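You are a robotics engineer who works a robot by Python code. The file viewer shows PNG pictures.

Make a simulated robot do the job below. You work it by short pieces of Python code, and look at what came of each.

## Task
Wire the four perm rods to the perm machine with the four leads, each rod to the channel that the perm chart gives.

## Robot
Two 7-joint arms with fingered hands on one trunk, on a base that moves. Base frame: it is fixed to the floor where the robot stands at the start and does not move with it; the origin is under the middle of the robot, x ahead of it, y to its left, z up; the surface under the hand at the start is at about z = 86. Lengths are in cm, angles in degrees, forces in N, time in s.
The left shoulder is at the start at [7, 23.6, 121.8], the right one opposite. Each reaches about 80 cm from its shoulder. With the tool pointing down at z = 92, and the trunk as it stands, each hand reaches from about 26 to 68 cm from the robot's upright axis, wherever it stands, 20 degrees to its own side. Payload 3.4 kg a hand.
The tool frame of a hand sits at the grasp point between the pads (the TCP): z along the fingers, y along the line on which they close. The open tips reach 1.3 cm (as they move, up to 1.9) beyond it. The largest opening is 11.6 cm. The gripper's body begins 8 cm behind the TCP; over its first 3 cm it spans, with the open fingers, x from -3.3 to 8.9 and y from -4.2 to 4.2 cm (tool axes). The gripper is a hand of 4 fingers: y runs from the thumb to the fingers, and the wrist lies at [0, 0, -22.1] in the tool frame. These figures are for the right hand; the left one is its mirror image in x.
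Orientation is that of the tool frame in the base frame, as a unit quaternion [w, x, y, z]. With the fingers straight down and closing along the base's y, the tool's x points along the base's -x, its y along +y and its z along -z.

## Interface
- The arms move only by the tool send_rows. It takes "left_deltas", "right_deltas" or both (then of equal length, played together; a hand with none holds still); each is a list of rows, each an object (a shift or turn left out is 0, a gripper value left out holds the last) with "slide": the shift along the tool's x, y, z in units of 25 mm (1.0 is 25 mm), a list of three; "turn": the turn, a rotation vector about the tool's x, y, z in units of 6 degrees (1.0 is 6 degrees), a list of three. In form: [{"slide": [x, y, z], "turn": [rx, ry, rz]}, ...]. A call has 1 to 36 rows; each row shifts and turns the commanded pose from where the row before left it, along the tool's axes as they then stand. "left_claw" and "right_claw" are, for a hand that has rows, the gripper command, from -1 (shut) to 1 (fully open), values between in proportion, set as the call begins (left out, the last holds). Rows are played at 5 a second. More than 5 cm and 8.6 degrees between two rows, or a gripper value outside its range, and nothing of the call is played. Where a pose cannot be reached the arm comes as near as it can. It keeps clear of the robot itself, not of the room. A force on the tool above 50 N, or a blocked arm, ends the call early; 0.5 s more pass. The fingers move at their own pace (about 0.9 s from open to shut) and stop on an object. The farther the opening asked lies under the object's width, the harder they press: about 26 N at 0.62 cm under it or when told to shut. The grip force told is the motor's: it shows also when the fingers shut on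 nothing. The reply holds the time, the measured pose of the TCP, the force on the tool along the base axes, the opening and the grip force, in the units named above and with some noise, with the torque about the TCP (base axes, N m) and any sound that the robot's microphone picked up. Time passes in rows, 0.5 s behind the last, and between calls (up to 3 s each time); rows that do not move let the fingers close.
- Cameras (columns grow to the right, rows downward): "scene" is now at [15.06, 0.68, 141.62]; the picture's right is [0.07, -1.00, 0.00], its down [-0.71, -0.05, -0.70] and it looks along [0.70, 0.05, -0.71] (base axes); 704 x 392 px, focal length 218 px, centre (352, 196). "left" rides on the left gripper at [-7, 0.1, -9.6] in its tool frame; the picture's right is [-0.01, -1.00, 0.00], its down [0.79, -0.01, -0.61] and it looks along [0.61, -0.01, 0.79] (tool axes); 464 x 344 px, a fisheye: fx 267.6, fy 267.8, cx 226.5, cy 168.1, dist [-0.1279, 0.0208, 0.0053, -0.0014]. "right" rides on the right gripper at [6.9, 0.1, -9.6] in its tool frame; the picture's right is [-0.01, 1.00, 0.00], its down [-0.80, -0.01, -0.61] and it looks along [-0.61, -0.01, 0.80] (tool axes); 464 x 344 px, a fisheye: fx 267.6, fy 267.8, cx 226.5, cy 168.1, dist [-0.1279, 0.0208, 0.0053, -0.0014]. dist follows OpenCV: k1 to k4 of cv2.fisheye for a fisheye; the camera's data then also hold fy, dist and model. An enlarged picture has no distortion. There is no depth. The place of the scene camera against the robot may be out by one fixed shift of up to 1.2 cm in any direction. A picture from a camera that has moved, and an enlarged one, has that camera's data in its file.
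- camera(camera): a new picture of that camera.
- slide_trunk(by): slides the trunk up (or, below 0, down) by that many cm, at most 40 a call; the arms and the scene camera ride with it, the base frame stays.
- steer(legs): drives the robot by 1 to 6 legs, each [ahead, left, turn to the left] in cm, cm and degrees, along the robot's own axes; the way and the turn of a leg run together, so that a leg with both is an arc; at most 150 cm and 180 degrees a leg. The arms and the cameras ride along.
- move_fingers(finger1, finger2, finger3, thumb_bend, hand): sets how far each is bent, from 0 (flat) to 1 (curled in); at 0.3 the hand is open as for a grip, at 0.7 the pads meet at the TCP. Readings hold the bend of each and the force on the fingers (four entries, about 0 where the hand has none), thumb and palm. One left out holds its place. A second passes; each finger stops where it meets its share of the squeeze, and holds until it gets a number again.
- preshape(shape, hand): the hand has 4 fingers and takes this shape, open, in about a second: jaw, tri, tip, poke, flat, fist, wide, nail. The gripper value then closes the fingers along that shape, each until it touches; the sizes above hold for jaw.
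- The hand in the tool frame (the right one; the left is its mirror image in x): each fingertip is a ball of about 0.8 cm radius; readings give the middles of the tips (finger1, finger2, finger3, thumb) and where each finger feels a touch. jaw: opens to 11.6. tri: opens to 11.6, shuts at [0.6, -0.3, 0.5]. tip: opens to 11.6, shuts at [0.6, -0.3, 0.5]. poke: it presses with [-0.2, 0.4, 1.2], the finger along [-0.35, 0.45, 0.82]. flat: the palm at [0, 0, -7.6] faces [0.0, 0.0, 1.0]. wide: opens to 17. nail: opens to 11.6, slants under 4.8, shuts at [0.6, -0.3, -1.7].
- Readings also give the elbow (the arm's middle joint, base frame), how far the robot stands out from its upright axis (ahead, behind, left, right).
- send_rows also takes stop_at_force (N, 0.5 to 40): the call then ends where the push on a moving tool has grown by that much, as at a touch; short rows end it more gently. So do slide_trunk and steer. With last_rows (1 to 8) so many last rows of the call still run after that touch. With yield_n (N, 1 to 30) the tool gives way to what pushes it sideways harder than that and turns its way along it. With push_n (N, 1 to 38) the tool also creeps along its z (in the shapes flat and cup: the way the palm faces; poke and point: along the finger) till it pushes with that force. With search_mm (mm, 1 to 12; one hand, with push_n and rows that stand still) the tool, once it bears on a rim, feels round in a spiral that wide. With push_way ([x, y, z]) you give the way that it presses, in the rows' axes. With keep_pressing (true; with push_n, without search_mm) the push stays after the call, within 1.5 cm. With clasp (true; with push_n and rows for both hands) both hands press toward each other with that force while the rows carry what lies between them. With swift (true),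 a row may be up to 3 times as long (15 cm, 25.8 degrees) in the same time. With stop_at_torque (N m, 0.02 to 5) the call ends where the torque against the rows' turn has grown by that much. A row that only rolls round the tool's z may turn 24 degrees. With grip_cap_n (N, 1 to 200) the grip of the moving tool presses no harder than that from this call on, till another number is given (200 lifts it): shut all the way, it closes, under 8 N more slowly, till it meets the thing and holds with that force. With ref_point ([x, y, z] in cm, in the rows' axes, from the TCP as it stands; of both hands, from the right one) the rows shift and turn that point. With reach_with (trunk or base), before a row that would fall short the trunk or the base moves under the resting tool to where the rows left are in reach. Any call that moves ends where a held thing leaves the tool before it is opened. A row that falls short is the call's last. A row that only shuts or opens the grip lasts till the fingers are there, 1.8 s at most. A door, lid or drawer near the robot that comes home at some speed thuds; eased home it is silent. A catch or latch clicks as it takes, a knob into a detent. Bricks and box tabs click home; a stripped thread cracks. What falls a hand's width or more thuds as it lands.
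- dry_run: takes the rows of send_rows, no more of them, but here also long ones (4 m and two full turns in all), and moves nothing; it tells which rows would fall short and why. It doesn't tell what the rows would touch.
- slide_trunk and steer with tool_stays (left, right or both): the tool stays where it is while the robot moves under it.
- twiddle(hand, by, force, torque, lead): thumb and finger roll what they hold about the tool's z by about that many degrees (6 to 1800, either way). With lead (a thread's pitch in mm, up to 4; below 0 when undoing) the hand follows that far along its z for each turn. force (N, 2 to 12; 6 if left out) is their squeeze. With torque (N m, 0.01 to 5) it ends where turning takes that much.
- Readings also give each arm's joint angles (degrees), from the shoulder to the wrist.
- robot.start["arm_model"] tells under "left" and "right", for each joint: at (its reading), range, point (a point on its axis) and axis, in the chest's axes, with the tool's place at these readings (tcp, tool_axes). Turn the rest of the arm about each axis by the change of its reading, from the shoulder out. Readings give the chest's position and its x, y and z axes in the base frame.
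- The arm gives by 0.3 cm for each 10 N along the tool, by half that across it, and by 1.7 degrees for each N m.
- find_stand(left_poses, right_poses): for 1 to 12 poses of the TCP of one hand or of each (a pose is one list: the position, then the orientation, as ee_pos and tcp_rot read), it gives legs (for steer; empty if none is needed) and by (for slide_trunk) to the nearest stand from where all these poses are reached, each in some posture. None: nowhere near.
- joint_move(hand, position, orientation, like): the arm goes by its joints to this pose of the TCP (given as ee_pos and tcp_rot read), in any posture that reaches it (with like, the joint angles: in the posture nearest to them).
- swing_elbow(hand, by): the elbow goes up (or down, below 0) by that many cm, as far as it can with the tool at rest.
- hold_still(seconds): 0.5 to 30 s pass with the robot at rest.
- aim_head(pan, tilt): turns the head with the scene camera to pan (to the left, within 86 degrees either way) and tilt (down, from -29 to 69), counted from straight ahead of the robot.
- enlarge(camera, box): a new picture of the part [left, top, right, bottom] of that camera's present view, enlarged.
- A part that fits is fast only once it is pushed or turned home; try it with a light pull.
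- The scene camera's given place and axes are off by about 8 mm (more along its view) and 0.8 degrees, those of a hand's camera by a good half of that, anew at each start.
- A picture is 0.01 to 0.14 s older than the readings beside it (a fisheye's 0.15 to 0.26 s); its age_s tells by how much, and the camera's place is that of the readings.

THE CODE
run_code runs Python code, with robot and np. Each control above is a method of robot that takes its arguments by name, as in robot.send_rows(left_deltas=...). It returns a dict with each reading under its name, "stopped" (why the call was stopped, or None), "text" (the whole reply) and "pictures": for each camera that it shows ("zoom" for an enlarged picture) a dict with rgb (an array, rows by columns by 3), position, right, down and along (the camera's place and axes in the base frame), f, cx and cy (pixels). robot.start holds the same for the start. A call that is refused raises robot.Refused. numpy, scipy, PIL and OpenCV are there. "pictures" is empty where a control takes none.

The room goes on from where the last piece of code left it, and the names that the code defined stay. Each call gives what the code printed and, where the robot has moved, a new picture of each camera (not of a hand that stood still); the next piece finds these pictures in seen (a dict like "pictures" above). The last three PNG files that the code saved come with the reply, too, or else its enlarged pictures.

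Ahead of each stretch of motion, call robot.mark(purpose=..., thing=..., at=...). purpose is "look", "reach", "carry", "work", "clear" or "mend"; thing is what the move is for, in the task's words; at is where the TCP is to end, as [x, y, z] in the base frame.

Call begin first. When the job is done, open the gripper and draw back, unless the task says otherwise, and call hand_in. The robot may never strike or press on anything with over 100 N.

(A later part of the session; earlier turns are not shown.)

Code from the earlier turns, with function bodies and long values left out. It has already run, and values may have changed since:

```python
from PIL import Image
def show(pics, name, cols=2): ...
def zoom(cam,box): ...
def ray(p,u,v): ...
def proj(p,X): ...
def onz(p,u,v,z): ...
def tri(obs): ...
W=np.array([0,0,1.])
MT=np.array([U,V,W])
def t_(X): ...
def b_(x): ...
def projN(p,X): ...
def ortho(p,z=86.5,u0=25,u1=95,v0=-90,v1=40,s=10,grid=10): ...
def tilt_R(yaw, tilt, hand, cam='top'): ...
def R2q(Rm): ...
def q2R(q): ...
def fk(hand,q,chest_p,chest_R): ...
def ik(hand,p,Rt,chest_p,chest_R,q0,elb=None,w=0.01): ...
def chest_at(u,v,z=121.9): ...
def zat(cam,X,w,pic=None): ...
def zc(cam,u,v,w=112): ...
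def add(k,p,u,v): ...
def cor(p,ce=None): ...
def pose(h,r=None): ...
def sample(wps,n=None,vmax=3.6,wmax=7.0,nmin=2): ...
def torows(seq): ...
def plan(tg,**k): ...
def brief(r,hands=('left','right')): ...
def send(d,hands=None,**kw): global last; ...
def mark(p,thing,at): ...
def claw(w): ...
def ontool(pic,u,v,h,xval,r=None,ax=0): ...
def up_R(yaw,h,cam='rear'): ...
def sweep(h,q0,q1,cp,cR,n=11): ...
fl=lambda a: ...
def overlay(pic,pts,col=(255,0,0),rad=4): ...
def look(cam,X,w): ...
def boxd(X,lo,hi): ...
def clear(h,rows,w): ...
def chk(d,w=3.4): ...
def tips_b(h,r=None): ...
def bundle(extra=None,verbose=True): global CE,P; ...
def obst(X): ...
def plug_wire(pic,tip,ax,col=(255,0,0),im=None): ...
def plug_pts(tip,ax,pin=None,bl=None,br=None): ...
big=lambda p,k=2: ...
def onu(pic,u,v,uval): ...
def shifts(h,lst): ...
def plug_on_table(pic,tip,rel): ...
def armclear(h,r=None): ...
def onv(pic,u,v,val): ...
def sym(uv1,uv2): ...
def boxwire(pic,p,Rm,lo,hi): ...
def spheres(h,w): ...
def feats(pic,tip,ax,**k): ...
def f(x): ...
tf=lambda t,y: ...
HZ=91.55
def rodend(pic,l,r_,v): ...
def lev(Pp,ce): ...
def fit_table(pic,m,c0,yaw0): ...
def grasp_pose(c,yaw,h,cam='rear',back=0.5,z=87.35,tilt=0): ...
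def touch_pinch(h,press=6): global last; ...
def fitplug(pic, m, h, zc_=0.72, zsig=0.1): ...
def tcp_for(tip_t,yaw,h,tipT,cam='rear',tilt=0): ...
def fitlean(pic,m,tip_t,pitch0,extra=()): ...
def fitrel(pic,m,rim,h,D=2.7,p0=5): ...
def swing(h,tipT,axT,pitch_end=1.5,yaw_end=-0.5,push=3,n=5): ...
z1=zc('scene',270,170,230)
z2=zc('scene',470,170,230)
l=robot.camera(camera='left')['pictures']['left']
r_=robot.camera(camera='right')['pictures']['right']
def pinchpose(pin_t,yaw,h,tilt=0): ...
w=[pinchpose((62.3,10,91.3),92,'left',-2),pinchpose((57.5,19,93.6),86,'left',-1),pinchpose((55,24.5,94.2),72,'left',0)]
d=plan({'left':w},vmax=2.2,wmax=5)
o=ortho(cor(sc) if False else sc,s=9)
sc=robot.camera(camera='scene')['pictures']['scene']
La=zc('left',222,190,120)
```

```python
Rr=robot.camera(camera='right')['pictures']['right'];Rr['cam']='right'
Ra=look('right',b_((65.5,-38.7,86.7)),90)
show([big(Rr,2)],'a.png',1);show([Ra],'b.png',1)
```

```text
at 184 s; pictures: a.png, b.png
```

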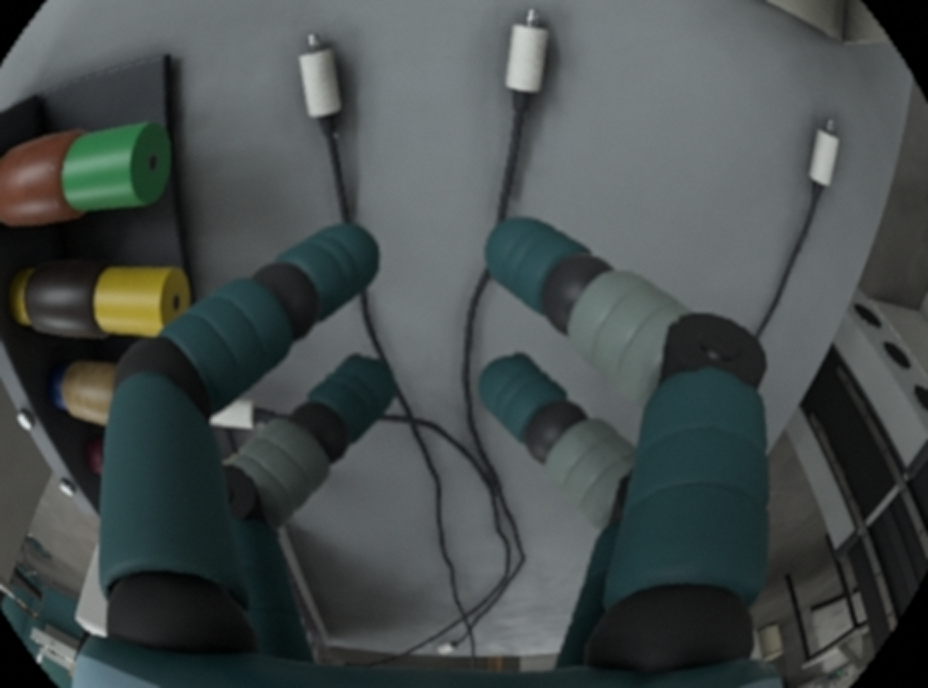

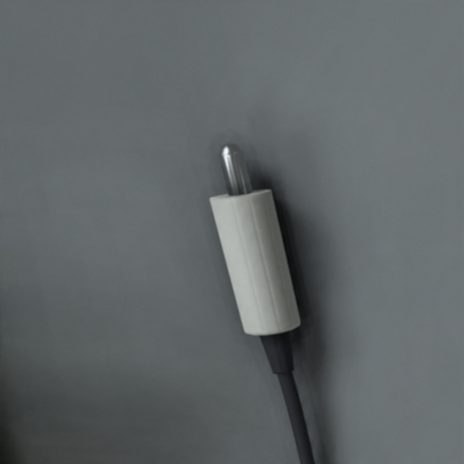

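```python
c,yw=plug_on_table(Ra,(228,146),(284,372))
def clr_at(p,Rm,h,wd):
    C,rad,nm=spheres(h,wd);X=(p+C@Rm.T)@MT.T
    out={}
    for k,(v,rr) in dict(pink=(-17.43,1.2),blue=(-23.9,1.35),yellow=(-30.41,1.5),green=(-36.9,1.65)).items():
        rad_=np.maximum(np.hypot(X[:,1]-v,X[:,2]-91.47)-rr,0);du=np.maximum(71.45-X[:,0],0);dd=np.hypot(rad_,du)-rad;out[k]=(round(dd.min(),2),nm[dd.argmin()])
    return out
for dc in [(0,0),(-.8,4),(-1.4,7),(.5,-3),(.8,-5),(1,-7)]:
    p,Rm=grasp_pose(c+np.array([*dc,0]),yw,'right','front',0.65)
    print(dc,t_(p),clr_at(p,Rm,'right',2.0))
```

```text
plug centre [ 65.75 -38.59  86.7 ] yaw -79.9 len 4.72
(0, 0) [ 65.29 -36.06  87.35] {'pink': (np.float64(13.62), 'knuckle'), 'blue': (np.float64(7.06), 'knuckle'), 'yellow': (np.float64(0.82), 'knuckle'), 'green': (np.float64(-0.56), 'knuckle')}
(-0.8, 4) [ 64.49 -32.06  87.35] {'pink': (np.float64(9.77), 'knuckle'), 'blue': (np.float64(3.46), 'knuckle'), 'yellow': (np.float64(0.72), 'knuckle'), 'green': (np.float64(1.66), 'knuckle')}
(-1.4, 7) [ 63.89 -29.06  87.35] {'pink': (np.float64(7.01), 'knuckle'), 'blue': (np.float64(1.76), 'knuckle'), 'yellow': (np.float64(0.84), 'knuckle'), 'green': (np.float64(4.61), 'knuckle')}
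(0.5, -3) [ 65.79 -39.06  87.35] {'pink': (np.float64(16.59), 'knuckle'), 'blue': (np.float64(9.98), 'knuckle'), 'yellow': (np.float64(3.39), 'knuckle'), 'green': (np.float64(-0.39), 'knuckle')}
(0.8, -5) [ 66.09 -41.06  87.35] {'pink': (np.float64(18.57), 'knuckle'), 'blue': (np.float64(11.97), 'knuckle'), 'yellow': (np.float64(5.33), 'knuckle'), 'green': (np.float64(-0.69), 'knuckle')}
(1, -7) [ 66.29 -43.06  87.35] {'pink': (np.float64(20.57), 'knuckle'), 'blue': (np.float64(13.96), 'knuckle'), 'yellow': (np.float64(7.32), 'knuckle'), 'green': (np.float64(0.76), 'knuckle')}
at 184 s; pictures: none, as the robot has not moved
```

```python
wl=[pinchpose((49.8,27.4,94.0),70,'left',0)]
wr=[grasp_pose((64.7,-34.7,86.7),-79,'right','front',0.65,z=91.3)]
d=plan({'left':wl,'right':wr},vmax=2.0,wmax=5)
chk(d,2.1)
mark('reach','lead (rod plug)',wr[0][0])
r=send(d);armclear('right')
Rr=r['pictures']['right'];Rr['cam']='right'
Ra=look('right',b_((64.8,-34.7,86.7)),120)
show([Ra],'b.png',1)
```

```text
left 7 rows; clearance {'table': (7.5, 'tip', 6)}
right 7 rows; clearance {'rods': (1.0, 'knuckle', 6), 'chart': (5.9, 'camera', 0), 'table': (4.0, 'tip', 6)}
every row is in reach
t 186.4 stopped None
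left tcp [49.1  25.76 94.91] z [ 0.  0. -1.] y [ 0.94 -0.34  0.  ] F [-0.42 -0.91 -0.7 ] T [-0.01  0.   -0.01] w 2.06 grip 5.9
   tips [[-1.86, 1.83, 0.49], [1.95, 1.19, 0.6], [1.91, -1.25, 0.65], [-1.89, -1.82, 0.35]] ff [0.1, 5.6, 5.5, 0.0, 0.1, 0.1] bend [0.63, 0.67, 0.67, 0.63]
   q [57.7, 84.1, -86.8, 122.4, 70.7, -67.7, 22.5] elbow [ 26.68  42.61 129.07]
right tcp [ 64.27 -32.    91.37] z [ 0.  0. -1.] y [-0.98 -0.19 -0.  ] F [-0.11  1.2   0.6 ] T [ 0.    0.04 -0.01] w 2.14 grip 0.0
   tips [[1.93, 1.95, 0.56], [-1.94, 1.79, 0.38], [-1.96, -1.84, 0.58], [1.81, -1.88, 0.51]] ff [0.1, 0.0, 0.0, 0.0, 0.0, 0.1] bend [0.63, 0.63, 0.63, 0.62]
   q [77.7, 44.1, -106.3, 84.9, -97.2, 64.4, 32.7] elbow [ 42.18 -48.84 126.73]
  | left_touch: [-, [1.93, 0.66, 0.81], [1.8, -0.67, 0.85], -]
  | left joints allow a turn about the tool's z of: [190.0, -150.0]
  | right joints allow a turn about the tool's z of: [140.0, -200.0]
  | chest position: [16.65, -2.76, 132.34]
  | stops so far: 1, the hardest at 54 N
forearm axis to chart 10.0
Traceback (most recent call last):
  File "code116", line 7, in <module>
    Rr=r['pictures']['right'];Rr['cam']='right'
       ~~~~~~~~~~~~~^^^^^^^^^
KeyError: 'right'
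at 186 s; pictures: scene, right, left
```

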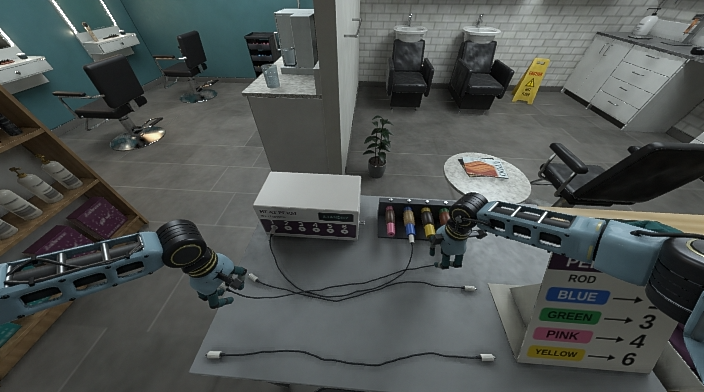

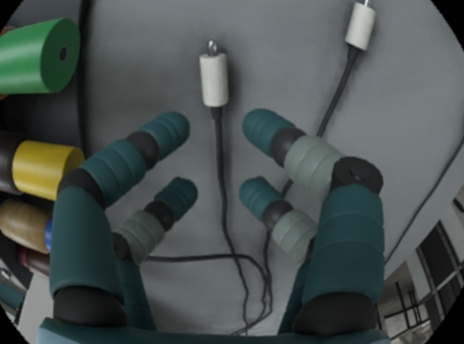

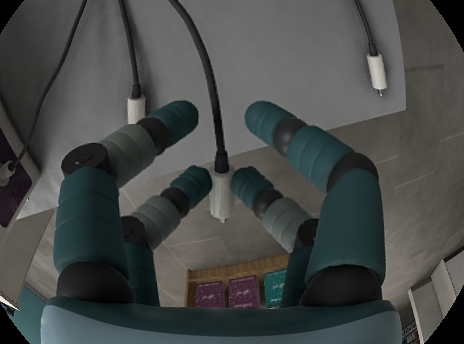

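```python
Ra=zc('right',214,85,130)
show([Ra],'b.png',1)
```

```text
at 186 s; pictures: b.png
```

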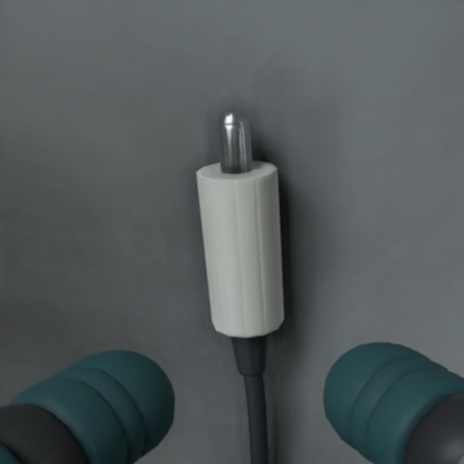

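```python
m=dict(pin_v=112,pin_u=235,front_v=161,front_w=179,front_l=196,front_r=278,back_v=337,back_l=212,back_r=285,rel_v=376,rel_u=251)
c,yw=fit_table(Ra,m,(65,-35),-77)
for yy in (yw,yw-4,yw-8):
    p,Rm=grasp_pose(c,yy,'right','front',0.6)
    print(yy,t_(p),clr_at(p,Rm,'right',2.1))
print(Rm.T@(b_(c)-pose('right')[0]))
```

```text
centre [ 64.82 -34.55] yaw -77.8 [-2.3 -0.8 -1.9  0.6  0.5  0.7  2.9 -0.2 -0.7  1.9  0.5]
-77.75617003681259 [ 64.28 -32.09  87.35] {'pink': (np.float64(9.68), 'knuckle'), 'blue': (np.float64(3.47), 'knuckle'), 'yellow': (np.float64(0.75), 'knuckle'), 'green': (np.float64(1.9), 'knuckle')}
-81.75617003681259 [ 64.46 -32.06  87.35] {'pink': (np.float64(9.92), 'knuckle'), 'blue': (np.float64(3.58), 'knuckle'), 'yellow': (np.float64(0.84), 'knuckle'), 'green': (np.float64(1.53), 'knuckle')}
-85.75617003681259 [ 64.63 -32.04  87.35] {'pink': (np.float64(10.2), 'knuckle'), 'blue': (np.float64(3.77), 'knuckle'), 'yellow': (np.float64(0.49), 'knuckle'), 'green': (np.float64(1.19), 'knuckle')}
[ 2.59 -0.35  4.67]
at 186 s; pictures: none, as the robot has not moved
```

```python
p,Rm=grasp_pose(c,-78.5,'right','front',0.6,z=87.9)
mark('reach','lead (rod plug)',p-W*.5)
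d=plan({'right':[(p,Rm)]},vmax=1.4)
r=send(d,stop_at_force=8)
if not r['stopped']:
    r=send({'right_deltas':shifts('right',[(0,0,-.13)]*7)},stop_at_force=3.5)
Ra=zc('right',215,125,150);show([Ra],'b.png',1)
```

```text
t 188.4 stopped None
right tcp [ 64.22 -32.2   87.9 ] z [-0.   -0.01 -1.  ] y [-0.98 -0.2   0.  ] F [-0.31  0.32 -0.7 ] T [0.03 0.03 0.01] w 2.14 grip 0.2
   tips [[1.93, 1.95, 0.56], [-1.94, 1.79, 0.38], [-1.96, -1.84, 0.58], [1.81, -1.88, 0.51]] ff [0.1, 0.0, 0.0, 0.0, 0.0, 0.1] bend [0.63, 0.63, 0.63, 0.62]
   q [73.7, 41.1, -107.0, 79.6, -98.5, 61.0, 31.1] elbow [ 42.75 -47.96 125.  ]
  | left_touch: [-, [1.94, 0.64, 0.78], [1.94, -0.64, 0.75], -]
  | right joints allow a turn about the tool's z of: [140.0, -200.0]
  | chest position: [16.65, -2.76, 132.34]
  | stops so far: 1, the hardest at 54 N
t 190.2 stopped stopped in row 6 (right hand): the force on the tool changed by as much as was asked; the commanded pose now lies on the row's line, as far along as the tool got
right tcp [ 64.31 -32.23  87.42] z [-0.   -0.01 -1.  ] y [-0.98 -0.2   0.  ] F [-0.63  0.32  2.1 ] T [ 0.   -0.02  0.01] w 2.13 grip 0.0
   tips [[1.87, 1.76, 0.49], [-1.94, 1.79, 0.38], [-1.96, -1.84, 0.58], [1.81, -1.88, 0.51]] ff [0.5, 0.1, 1.2, 0.0, 0.0, 0.1] bend [0.63, 0.63, 0.63, 0.62]
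   q [73.2, 40.7, -107.0, 78.8, -98.5, 60.5, 30.8] elbow [ 42.67 -47.65 125.27]
  | left_touch: [-, [1.95, 0.67, 0.7], [1.86, -0.73, 0.81], -]
  | right_touch: [[1.6, 2.02, 1.37], -, [-2.14, -1.92, 1.38], -]
  | right joints allow a turn about the tool's z of: [140.0, -200.0]
  | chest position: [16.58, -2.6, 132.34]
  | stops so far: 1, the hardest at 54 N
  | stopped in row 6 (right hand): the force on the tool changed by as much as was asked; the commanded pose now lies on the row's line, as far along as the tool got
at 190 s; pictures: scene, right, b.png
```

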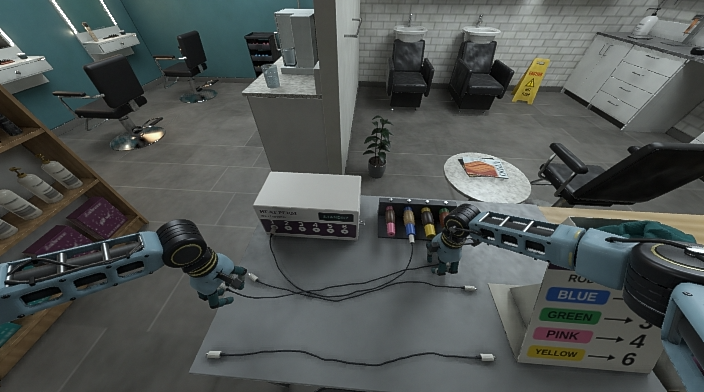

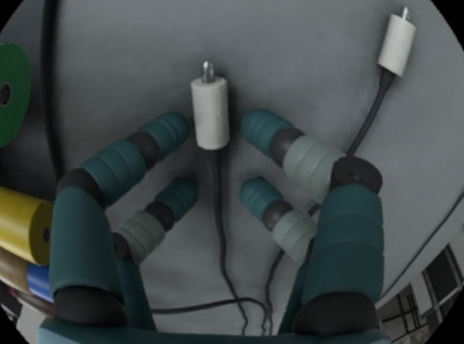

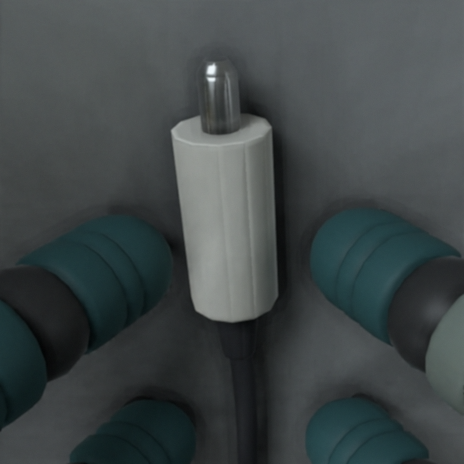

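```python
r=send({'right_deltas':[{}]*3},push_n=6)
last=r=robot.move_fingers(finger1=0.74,thumb_bend=0.74,hand='right');brief(r,['right'])
Ra=zc('right',215,125,150);show([Ra],'b.png',1)
```

```text
t 191.4 stopped None
right tcp [ 64.35 -32.2   87.4 ] z [ 0. -0. -1.] y [-0.98 -0.2  -0.  ] F [-0.21 -1.2   6.3 ] T [ 0.03  0.01 -0.01] w 2.02 grip 0.0
   tips [[1.87, 1.76, 0.49], [-1.94, 1.79, 0.38], [-1.93, -1.71, 0.51], [1.91, -1.78, 0.35]] ff [2.0, 0.2, 4.1, 0.1, 0.1, 0.0] bend [0.63, 0.63, 0.64, 0.63]
   q [73.1, 40.6, -106.9, 78.6, -98.5, 60.4, 30.2] elbow [ 42.58 -47.31 124.99]
  | left_mean force: [0.15, -0.1, -0.32]
  | left_touch: [-, [1.9, 0.7, 0.77], [1.9, -0.69, 0.76], -]
  | right_mean force: [0.54, -0.72, 4.57]
  | right_touch: [[1.59, 1.93, 1.43], -, [-2.01, -1.96, 1.45], -]
  | right joints allow a turn about the tool's z of: [140.0, -200.0]
  | chest position: [16.53, -2.65, 132.35]
  | stops so far: 1, the hardest at 54 N
t 192.3 stopped None
right tcp [ 64.42 -32.07  87.44] z [ 0.   -0.01 -1.  ] y [-0.98 -0.21  0.  ] F [2.03 0.67 7.1 ] T [-0.06  0.02  0.04] w 0.86 grip 12.9
   tips [[1.91, 1.87, 0.57], [-1.94, 1.79, 0.38], [-1.92, -1.95, 0.53], [1.84, -0.54, 0.28]] ff [13.9, 0.1, 1.6, 0.0, 11.3, 0.0] bend [0.62, 0.63, 0.62, 0.7]
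   q [73.2, 40.5, -107.0, 78.5, -98.6, 60.6, 30.2] elbow [ 42.79 -47.38 124.57]
  | left_mean force: [-0.2, 0.03, -0.41]
  | left_touch: [-, [1.9, 0.65, 0.86], [1.77, -0.71, 0.83], -]
  | right_mean force: [1.15, -0.12, 7.01]
  | right_touch: [[1.89, 1.57, 0.88], -, [-2.16, -2.0, 1.4], [1.7, -0.02, 0.57]]
  | chest position: [16.56, -2.68, 132.33]
  | stops so far: 1, the hardest at 54 N
at 192 s; pictures: scene, right, b.png
```

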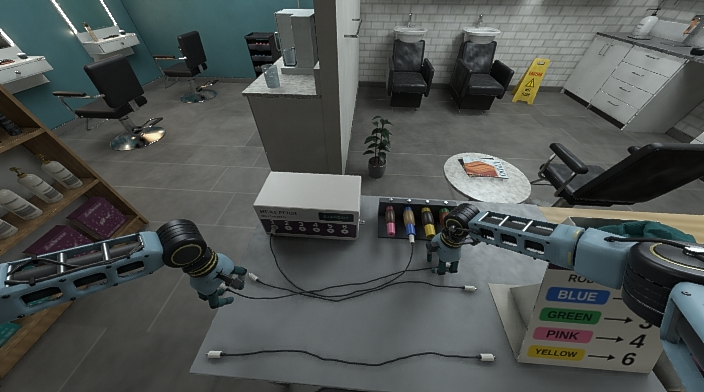

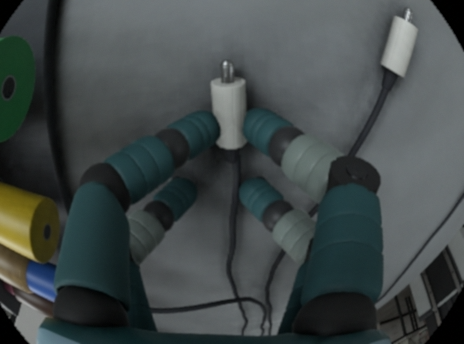

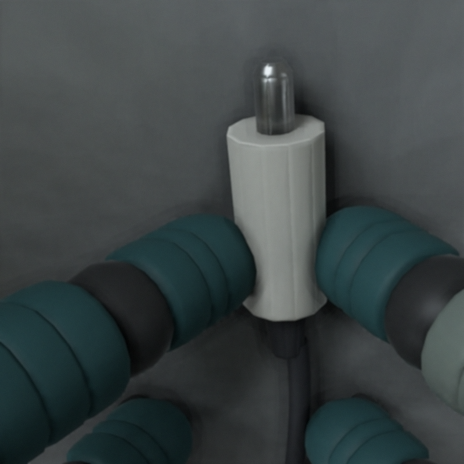

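```python
mark('carry','lead (rod plug) to the green rod',b_((64,-32.2,88.9)))
r=send({'right_deltas':shifts('right',[(0,0,.12),(0,0,.15),(-.1,0,.3),(-.15,0,.45),(-.15,0,.4)])})
Ra=zc('right',215,125,150);show([Ra],'b.png',1)
```

```text
t 193.8 stopped None
right tcp [ 63.75 -32.1   88.62] z [-0.   -0.01 -1.  ] y [-0.98 -0.21  0.  ] F [-0.57 -0.12  0.3 ] T [0.02 0.   0.01] w 0.87 grip 10.0
   tips [[1.93, 2.23, 0.6], [-1.93, 1.78, 0.48], [-1.92, -2.01, 0.59], [1.81, -0.2, 0.38]] ff [10.3, 0.1, 0.0, 0.1, 9.8, 0.0] bend [0.6, 0.63, 0.62, 0.7]
   q [74.5, 42.4, -106.8, 82.0, -99.0, 61.9, 31.6] elbow [ 42.5  -48.14 125.33]
  | left_touch: [-, [1.94, 0.69, 0.8], [1.86, -0.69, 0.85], -]
  | right_touch: [[1.82, 1.65, 0.67], -, -, [1.8, 0.28, 0.56]]
  | right joints allow a turn about the tool's z of: [140.0, -200.0]
  | chest position: [16.62, -2.68, 132.24]
  | stops so far: 1, the hardest at 54 N
at 194 s; pictures: scene, right, b.png
```

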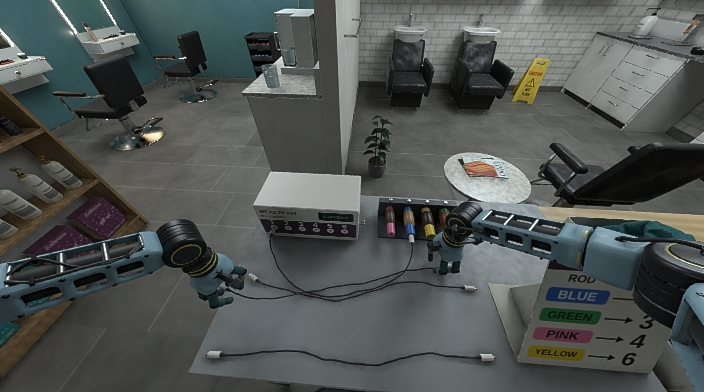

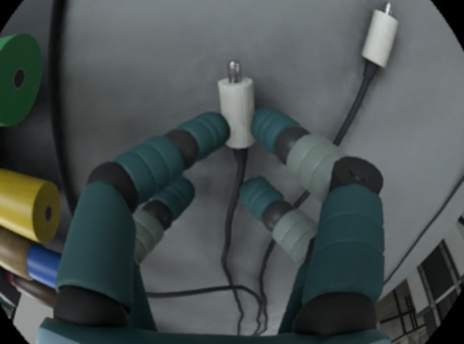

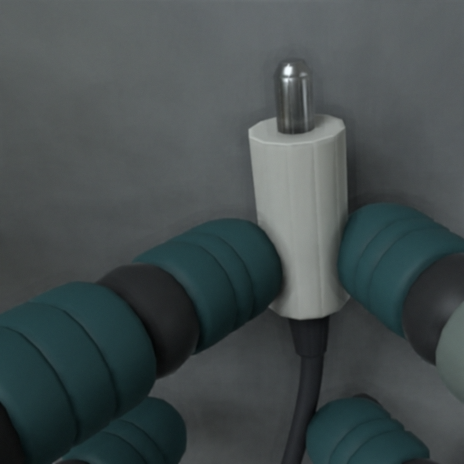

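```python
def pp(pin_t,yaw,h,off,tilt=0):
    Rm=tilt_R(yaw,tilt,h,'under' if h=='left' else 'top');return b_(pin_t)-Rm@np.array(off),Rm
oR=(1.87,.97,.62);oL=(1.9,0,.8)
wl=[pp((53.5,22,94.8),55,'left',oL),pp((58.5,16,94.6),30,'left',oL)]
wr=[pp((61.9,-34.2,90.0),-68,'right',oR),pp((62.2,-35.3,91.6),-38,'right',oR)]
d=plan({'left':wl,'right':wr},vmax=2.2,wmax=6)
chk(d,2.6)
dr=robot.dry_run(**d);print({k:v for k,v in dr.items() if k not in('text','pictures')}.keys())
```

```text
left 10 rows; clearance {'machine': (9.3, 'knuckle', 9), 'table': (7.7, 'tip', 0)}
right 10 rows; clearance {'rods': (1.3, 'knuckle', 0), 'table': (1.6, 'tip', 0)}
every row is in reach
dict_keys(['stopped', 'every row is in reach', 'left fingertips at the last pose, as now bent (base frame)', 'right fingertips at the last pose, as now bent (base frame)'])
at 197 s; pictures: scene
```

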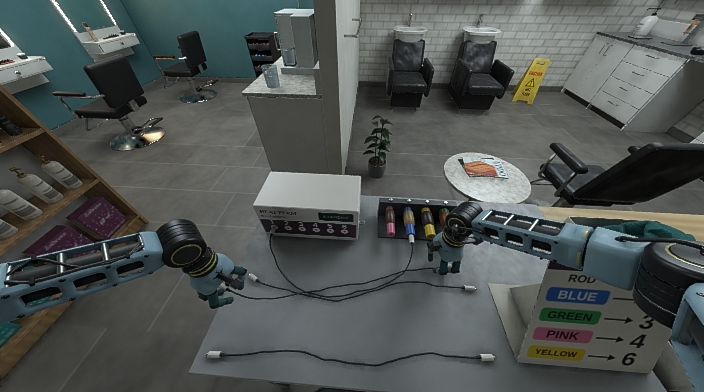

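```python
mark('carry','lead to channel 3 and the green rod',wr[-1][0])
r=send(d);armclear('right')
sc=robot.camera(camera='scene')['pictures']['scene'];sc['cam']='scene'
Image.fromarray(ortho(cor(sc),s=9)).save('a.png')
Ra=zc('right',230,115,150);La=zc('left',222,190,120);show([La,Ra],'b.png',2)
```

```text
t 199.5 stopped None
left tcp [56.81 14.99 95.28] z [ 0.  0. -1.] y [ 0.51 -0.86  0.  ] F [-0.63  0.32 -0.4 ] T [ 0.01  0.01 -0.01] w 2.06 grip 5.0
   tips [[-1.86, 1.83, 0.49], [1.95, 1.19, 0.6], [1.91, -1.25, 0.65], [-1.89, -1.82, 0.35]] ff [0.0, 5.4, 5.6, 0.0, 0.0, 0.1] bend [0.63, 0.67, 0.67, 0.63]
   q [62.7, 58.0, -84.8, 109.8, 69.9, -77.9, -6.2] elbow [ 36.85  37.29 124.8 ]
right tcp [ 61.32 -33.45  92.2 ] z [ 0.  0. -1.] y [-0.62 -0.79  0.  ] F [-0.38  0.13 -1.3 ] T [ 0.05 -0.01  0.02] w 0.86 grip 9.6
   tips [[1.93, 2.23, 0.6], [-1.83, 1.81, 0.33], [-1.92, -2.01, 0.59], [1.87, -0.1, 0.43]] ff [10.2, 0.0, 0.1, 0.0, 9.6, 0.0] bend [0.6, 0.63, 0.62, 0.7]
   q [79.0, 50.9, -107.5, 94.2, -99.8, 64.6, -5.2] elbow [ 39.99 -51.25 127.66]
  | left_touch: [-, [1.9, 0.65, 0.85], [1.93, -0.69, 0.88], -]
  | right_touch: [[1.72, 1.68, 0.72], -, -, [1.86, 0.33, 0.58]]
  | left joints allow a turn about the tool's z of: [160.0, -180.0]
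  | right joints allow a turn about the tool's z of: [180.0, -160.0]
  | chest position: [16.66, -2.72, 132.33]
  | stops so far: 1, the hardest at 54 N
forearm axis to chart 9.7
at 199 s; pictures: scene, right, left, a.png, b.png
```

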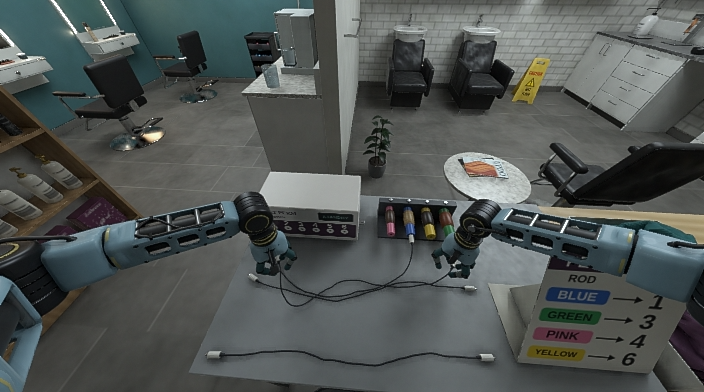

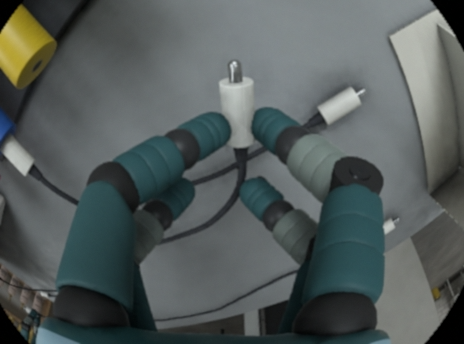

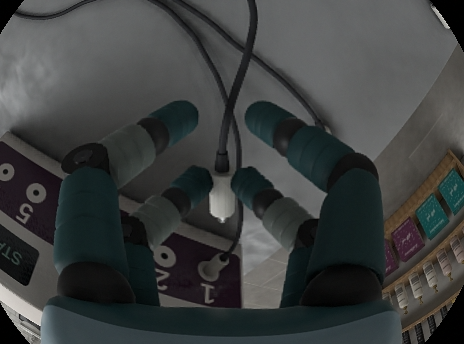

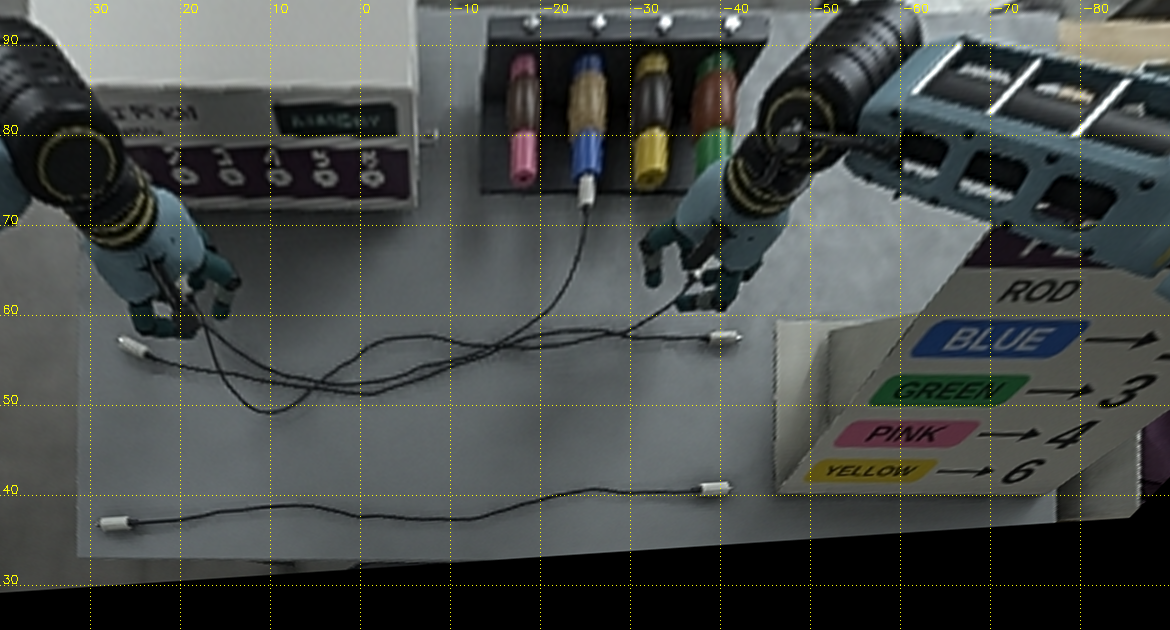

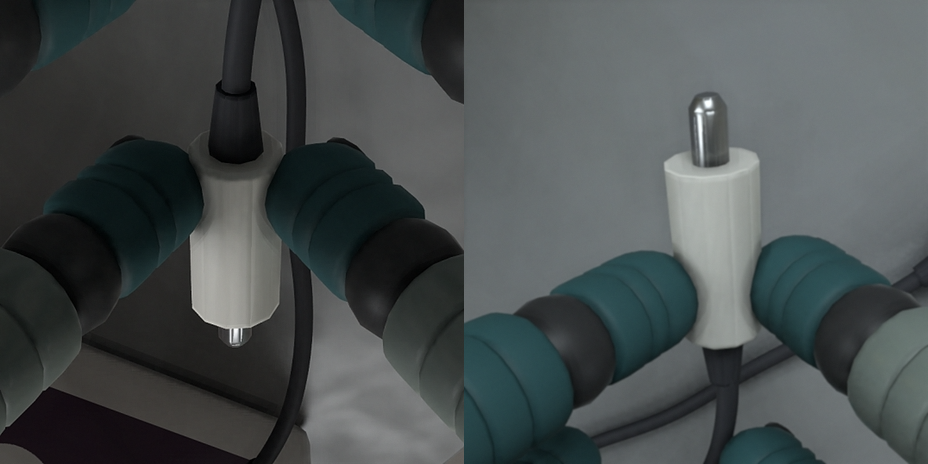

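```python
tL,aL=fitplug(La,dict(pin_v=347,pin_u=235,front_v=328,front_l=191,front_r=281,back_v=131,back_l=188,back_r=283,rel_v=80,rel_u=237),'left',0.9,0.1)
tR,aR=fitplug(Ra,dict(pin_v=92,pin_u=244,front_v=147,front_w=179,front_l=200,front_r=296,back_v=349,rel_v=386,rel_u=260),'right',0.68,0.1)
print(aL,aR)
```

```text
tipT [5.19 0.05 0.82] z at pinch 1.16 world pitch 5.9 yaw 30.1 res [-0.5  0.3  2.7  0.6 -1.2 -3.1 -0.3  1.5  1.1 -0.7  2.6] tip [61.58 17.6  94.55]
tipT [4.62 0.86 0.9 ] z at pinch 0.87 world pitch -0.5 yaw -34.6 res [ 1.6  0.3 -1.9 -1.1 -0.8  0.5  1.5  0.1  0.1  1.9] tip [ 64.43 -36.96  91.16]
[ 0.99  0.   -0.1 ] [ 1.   -0.06  0.01]
at 199 s; pictures: none, as the robot has not moved
```

```python
tL,aL=fitplug(La,dict(pin_v=347,pin_u=235,front_v=328,front_l=191,front_r=281,back_v=131,back_l=188,back_r=283,rel_v=80,rel_u=237),'left',1.1,0.08)
tR,aR=fitplug(Ra,dict(pin_v=92,pin_u=244,front_v=147,front_w=179,front_l=200,front_r=296,back_v=349,rel_v=386,rel_u=260),'right',0.85,0.06)
def aim(h,tipT,axT,tip_t,yaw=-0.5,tilt=0):
    cam='under' if h=='left' else 'top'
    Rm=tilt_R(yaw,tilt,h,cam);A=t_(Rm@axT);Rm=tilt_R(2*yaw-np.degrees(np.arctan2(A[1],A[0])),tilt,h,cam)
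    return b_(tip_t)-Rm@tipT,Rm
wl=[aim('left',tL,aL,(66.3,13.3,92.6),8,-1),aim('left',tL,aL,(70.0,12.45,91.5),-0.5,-2)]
wr=[aim('right',tR,aR,(67,-37,91.45),-12),aim('right',tR,aR,(69.7,-36.9,91.47))]
d=plan({'left':wl,'right':wr},vmax=1.6,wmax=5)
chk(d,2.4)
mark('carry','lead to channel 3 and the green rod',wr[-1][0])
r=send(d,stop_at_force=None) if False else send(d)
armclear('right')
Ra=zc('right',230,100,150);La=zc('left',222,205,120);show([La,Ra],'b.png',2)
```

```text
tipT [5.24 0.05 0.85] z at pinch 1.23 world pitch 6.5 yaw 30.1 res [-0.3  0.3  2.3  0.7 -1.4 -2.9 -0.1  1.2  1.1 -0.7  1.7] tip [61.62 17.62 94.52]
tipT [4.61 0.86 0.93] z at pinch 0.89 world pitch -0.7 yaw -34.6 res [ 1.8  0.3 -1.7 -1.2 -0.7  0.4  1.3 -0.   0.   0.7] tip [ 64.42 -36.95  91.13]
left 10 rows; clearance {'machine': (3.1, 'body', 9), 'table': (5.2, 'tip', 9)}
right 10 rows; clearance {'rods': (3.4, 'mid', 9), 'chart': (9.8, 'wrist', 4), 'table': (4.9, 'tip', 0)}
every row is in reach
t 201.9 stopped None
left tcp [64.9  12.43 92.67] z [-0.04 -0.   -1.  ] y [-0.01 -1.    0.  ] F [-0.74 -1.22 -0.3 ] T [ 0.02 -0.02  0.01] w 2.06 grip 4.7
   tips [[-1.86, 1.83, 0.49], [1.95, 1.19, 0.6], [1.91, -1.25, 0.65], [-1.89, -1.82, 0.35]] ff [0.0, 5.4, 5.5, 0.1, 0.0, 0.0] bend [0.63, 0.67, 0.67, 0.63]
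   q [66.8, 40.4, -87.2, 82.8, 75.2, -77.2, -46.8] elbow [ 42.6  31.4 123.2]
right tcp [ 65.23 -35.8   92.31] z [ 0.    0.01 -1.  ] y [-0.07 -1.   -0.01] F [-1.12  1.03 -0.4 ] T [0.01 0.03 0.02] w 0.84 grip 9.8
   tips [[1.93, 2.23, 0.6], [-1.83, 1.81, 0.33], [-1.92, -2.01, 0.59], [1.87, -0.1, 0.43]] ff [10.1, 0.0, 0.0, 0.0, 9.7, 0.0] bend [0.6, 0.63, 0.62, 0.7]
   q [81.4, 47.8, -108.9, 83.8, -93.5, 63.9, -48.2] elbow [ 41.39 -50.27 128.13]
  | left_touch: [-, [1.86, 0.66, 0.81], [1.93, -0.75, 0.82], -]
  | right_touch: [[1.9, 1.64, 0.78], -, -, [1.75, 0.21, 0.67]]
  | left joints allow a turn about the tool's z of: [120.0, -220.0]
  | right joints allow a turn about the tool's z of: [220.0, -120.0]
  | chest position: [16.77, -2.84, 131.97]
  | stops so far: 1, the hardest at 54 N
forearm axis to chart 8.9
at 202 s; pictures: scene, right, left, b.png
```

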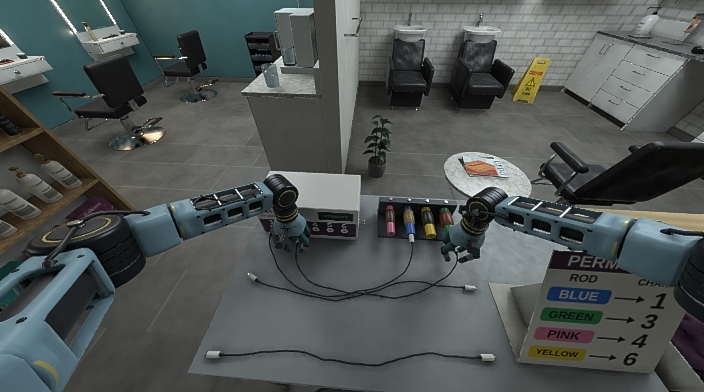

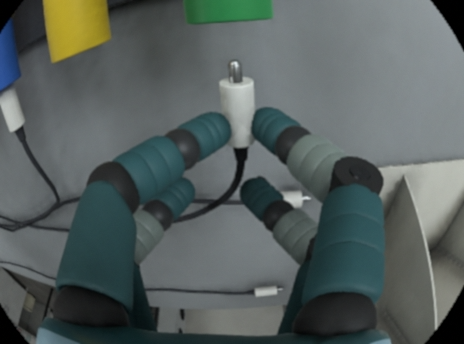

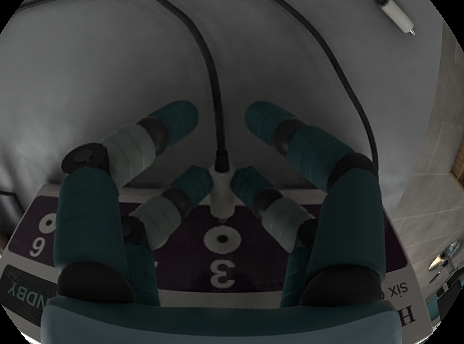

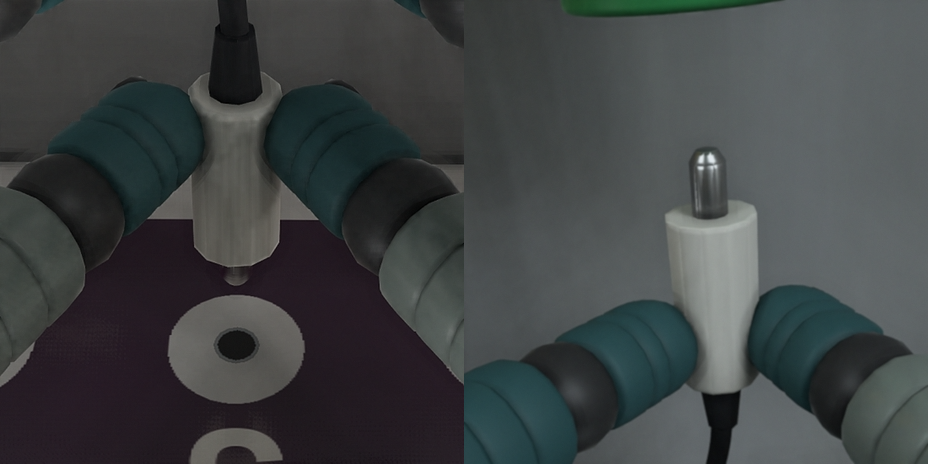

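```python
La=zc('left',222,205,120);Ra=zc('right',230,75,150)
Lb=La['rgb'].astype(float);Lb=np.clip(Lb*1.8,0,255).astype(np.uint8)
show([big(dict(La,rgb=Lb),2)],'a.png',1);show([big(Ra,2)],'b.png',1)
```

```text
at 202 s; pictures: a.png, b.png
```

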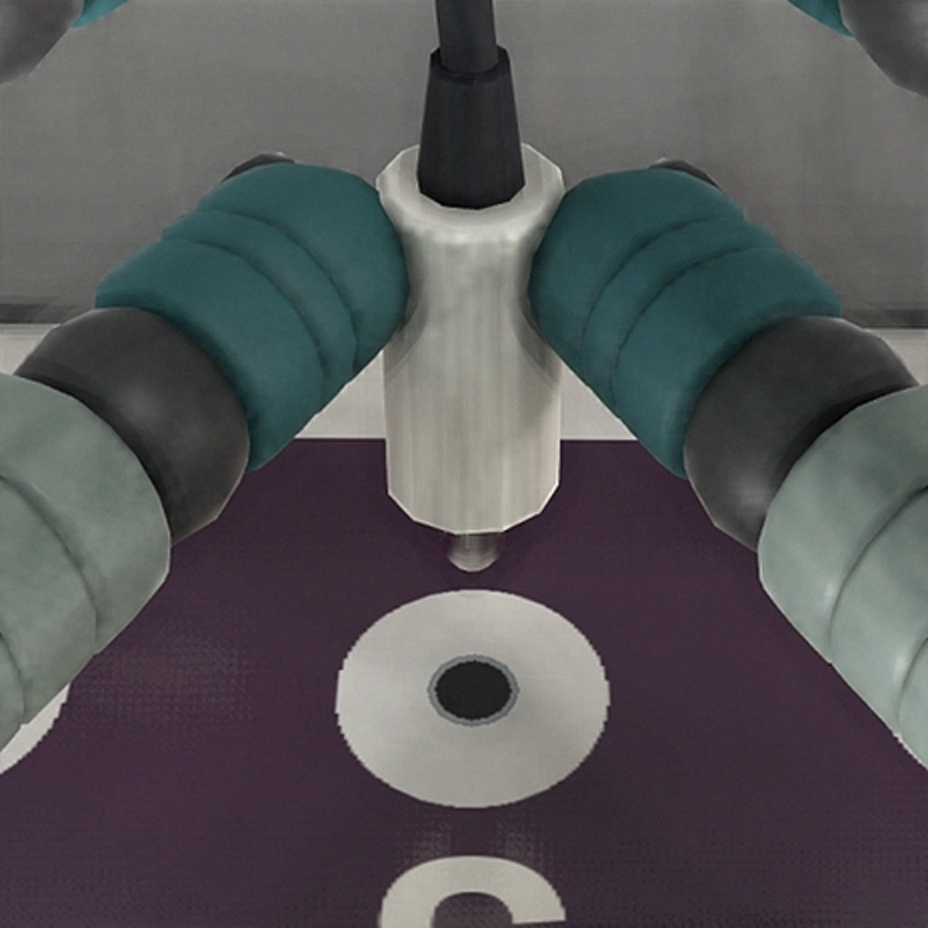

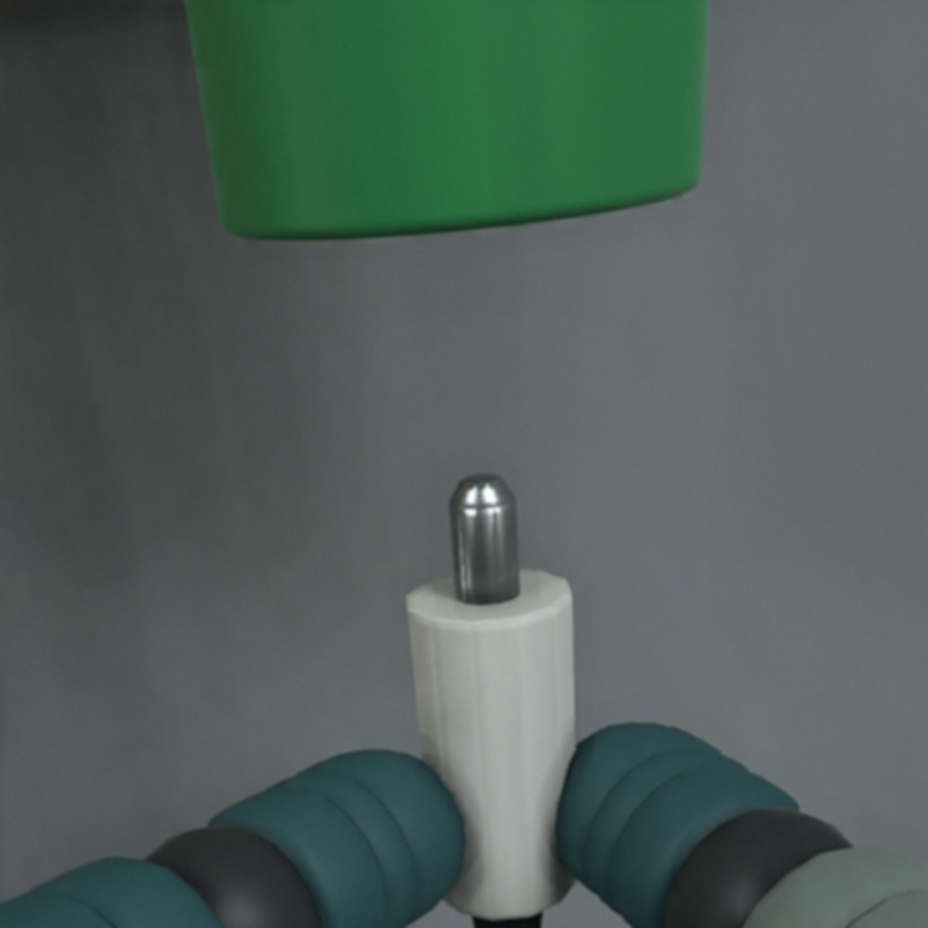

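```python
tL,aL=fitplug(La,dict(pin_v=286,pin_u=236.5,front_v=266.5,front_l=193.5,front_r=280,back_v=70,back_l=188,back_r=283,rel_v=21,rel_u=235),'left',1.1,0.08)
hL=onu(La,236.5,345,71.70);print('hole',hL)
tR,aR=fitplug(Ra,dict(pin_v=237,pin_u=241,front_v=286,front_w=311,front_l=203.5,front_r=286,back_v=459),'right',0.87,0.06)
a=t_(onz(cor(Ra),109,112,91.47));b=t_(onz(cor(Ra),351,90,91.47));print(a,b,(a+b)/2,np.linalg.norm(a-b))
print('HZ',HZ)
```

```text
tipT [ 5.15 -0.04  0.78] z at pinch 1.20 world pitch 5.0 yaw -0.3 res [-0.5  0.2  1.9 -0.  -0.2 -1.7  0.1  0.1  0.4 -0.1  1.2] tip [69.97 12.47 91.51]
hole [71.7  12.44 91.38]
tipT [4.58 0.88 1.05] z at pinch 0.94 world pitch -2.2 yaw 0.4 res [ 1.5  0.  -1.9 -1.1 -0.5  0.5  1.8  1.1] tip [ 69.71 -36.91  91.27]
[ 71.58 -35.2   91.47] [ 71.54 -38.54  91.47] [ 71.56 -36.87  91.47] 3.3472260704717143
HZ 91.55
at 202 s; pictures: none, as the robot has not moved
```

```python
mark('work','lead into channel 3',pose('left')[0]+b_((1.9,0,-.1)))
rows=shifts('left',[(.35,-.02,-.05),(.4,-.02,-.05),(.35,0,0),(.2,0,0)]+[(.11,0,0)]*9)
r=send({'left_deltas':rows},stop_at_force=2.3)
La=zc('left',222,205,120)
def bright(p,g=1.8): return dict(p,rgb=np.clip(p['rgb'].astype(float)*g,0,255).astype(np.uint8))
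show([big(bright(La),2)],'a.png',1)
```

```text
t 205.0 stopped stopped in row 13 (left hand): the force on the tool changed by as much as was asked; the commanded pose now lies on the row's line, as far along as the tool got
left tcp [66.98 12.41 92.43] z [-0.04  0.   -1.  ] y [-0.01 -1.   -0.  ] F [-1.17 -0.33 -0.7 ] T [-0.01  0.    0.01] w 2.06 grip 5.6
   tips [[-1.86, 1.83, 0.49], [1.95, 1.19, 0.6], [1.91, -1.25, 0.65], [-1.89, -1.82, 0.35]] ff [0.0, 5.5, 5.7, 0.1, 0.2, 0.1] bend [0.63, 0.67, 0.67, 0.63]
   q [67.4, 36.5, -87.5, 75.5, 76.3, -76.5, -50.2] elbow [ 43.46  29.37 123.38]
  | left_touch: [-, [1.87, 0.61, 0.84], [1.9, -0.69, 0.82], -]
  | right_touch: [[1.78, 1.76, 0.72], -, -, [1.79, 0.32, 0.59]]
  | left joints allow a turn about the tool's z of: [120.0, -230.0]
  | chest position: [16.77, -2.65, 132.26]
  | stops so far: 1, the hardest at 54 N
  | stopped in row 13 (left hand): the force on the tool changed by as much as was asked; the commanded pose now lies on the row's line, as far along as the tool got
at 205 s; pictures: scene, left, a.png
```

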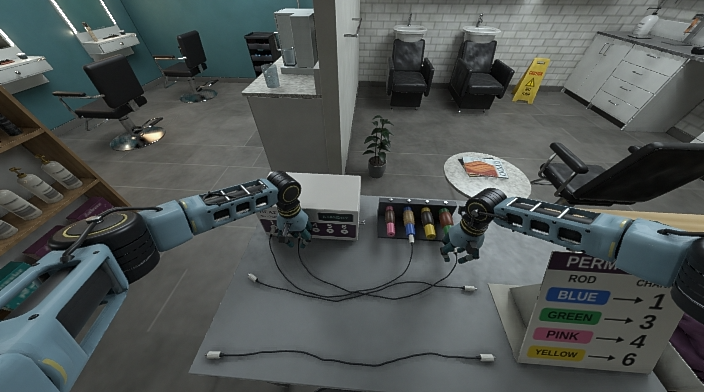

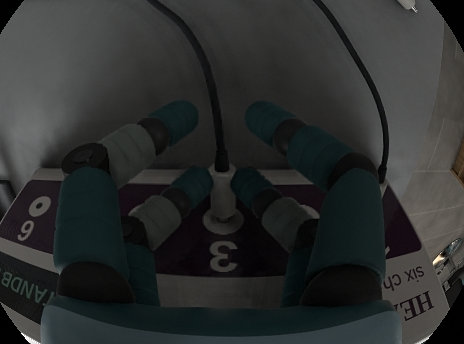

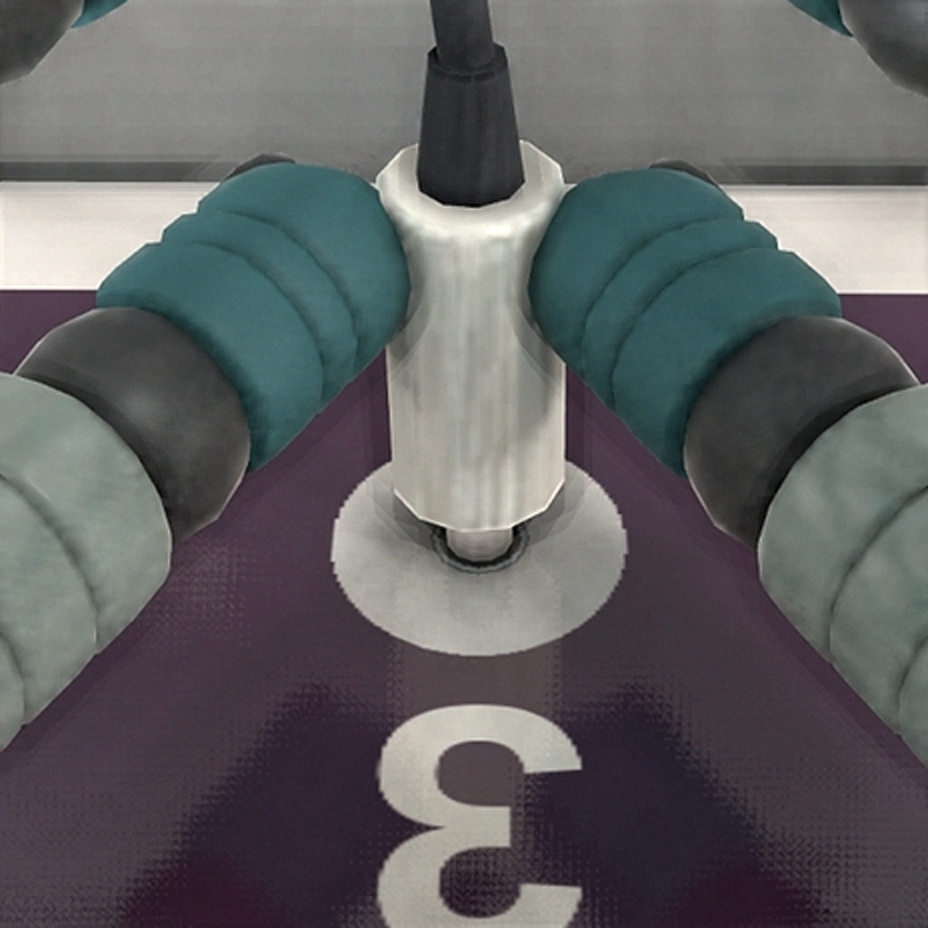

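```python
tL2=np.array([5.05,0,.79])
r=swing('left',tL2,aL,pitch_end=17,push=1.5,n=4)
last=r=robot.move_fingers(finger2=0.635,finger3=0.635,hand='left');brief(r,['left'])
La=zc('left',222,195,130)
show([big(bright(La),2)],'a.png',1)
```

```text
swing [ 0.15 11.94  0.33]
t 206.3 stopped None
left tcp [66.94 12.47 91.47] z [ 0.17  0.   -0.99] y [-0.02 -1.   -0.  ] F [-3.61 -0.33  0.1 ] T [-0.02 -0.   -0.01] w 2.06 grip 5.7
   tips [[-1.86, 1.83, 0.49], [1.95, 1.19, 0.6], [1.91, -1.25, 0.65], [-1.89, -1.82, 0.35]] ff [0.0, 5.7, 5.7, 0.1, 0.0, 0.0] bend [0.63, 0.67, 0.67, 0.63]
   q [64.9, 43.0, -89.2, 88.0, 63.8, -66.9, -40.6] elbow [ 41.33  32.   122.98]
  | left_touch: [-, [1.89, 0.58, 0.85], [1.9, -0.72, 0.72], -]
  | right_touch: [[1.81, 1.71, 0.76], -, -, [1.7, 0.27, 0.54]]
  | left joints allow a turn about the tool's z of: [130.0, -260.0]
  | chest position: [16.73, -2.84, 132.26]
  | stops so far: 1, the hardest at 54 N
t 207.2 stopped None
left tcp [67.11 12.59 91.26] z [ 0.17  0.   -0.99] y [-0.02 -1.   -0.  ] F [-0.38 -0.18 -0.9 ] T [ 0.01  0.01 -0.02] w 2.06 grip 0.0
   tips [[-1.86, 1.83, 0.49], [1.9, 1.89, 0.49], [1.86, -1.9, 0.47], [-1.89, -1.82, 0.35]] ff [0.0, 0.1, 0.0, 0.0, 0.1, 0.0] bend [0.63, 0.63, 0.63, 0.63]
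   q [64.9, 42.9, -89.2, 87.9, 63.8, -66.9, -40.6] elbow [ 41.7   31.73 123.01]
  | left_mean force: [-1.11, -0.33, -0.18]
  | right_mean force: [-0.36, -0.16, 0.02]
  | right_touch: [[1.82, 1.71, 0.65], -, -, [1.81, 0.27, 0.62]]
  | chest position: [16.78, -2.65, 132.28]
  | stops so far: 1, the hardest at 54 N
at 207 s; pictures: scene, left, a.png
```

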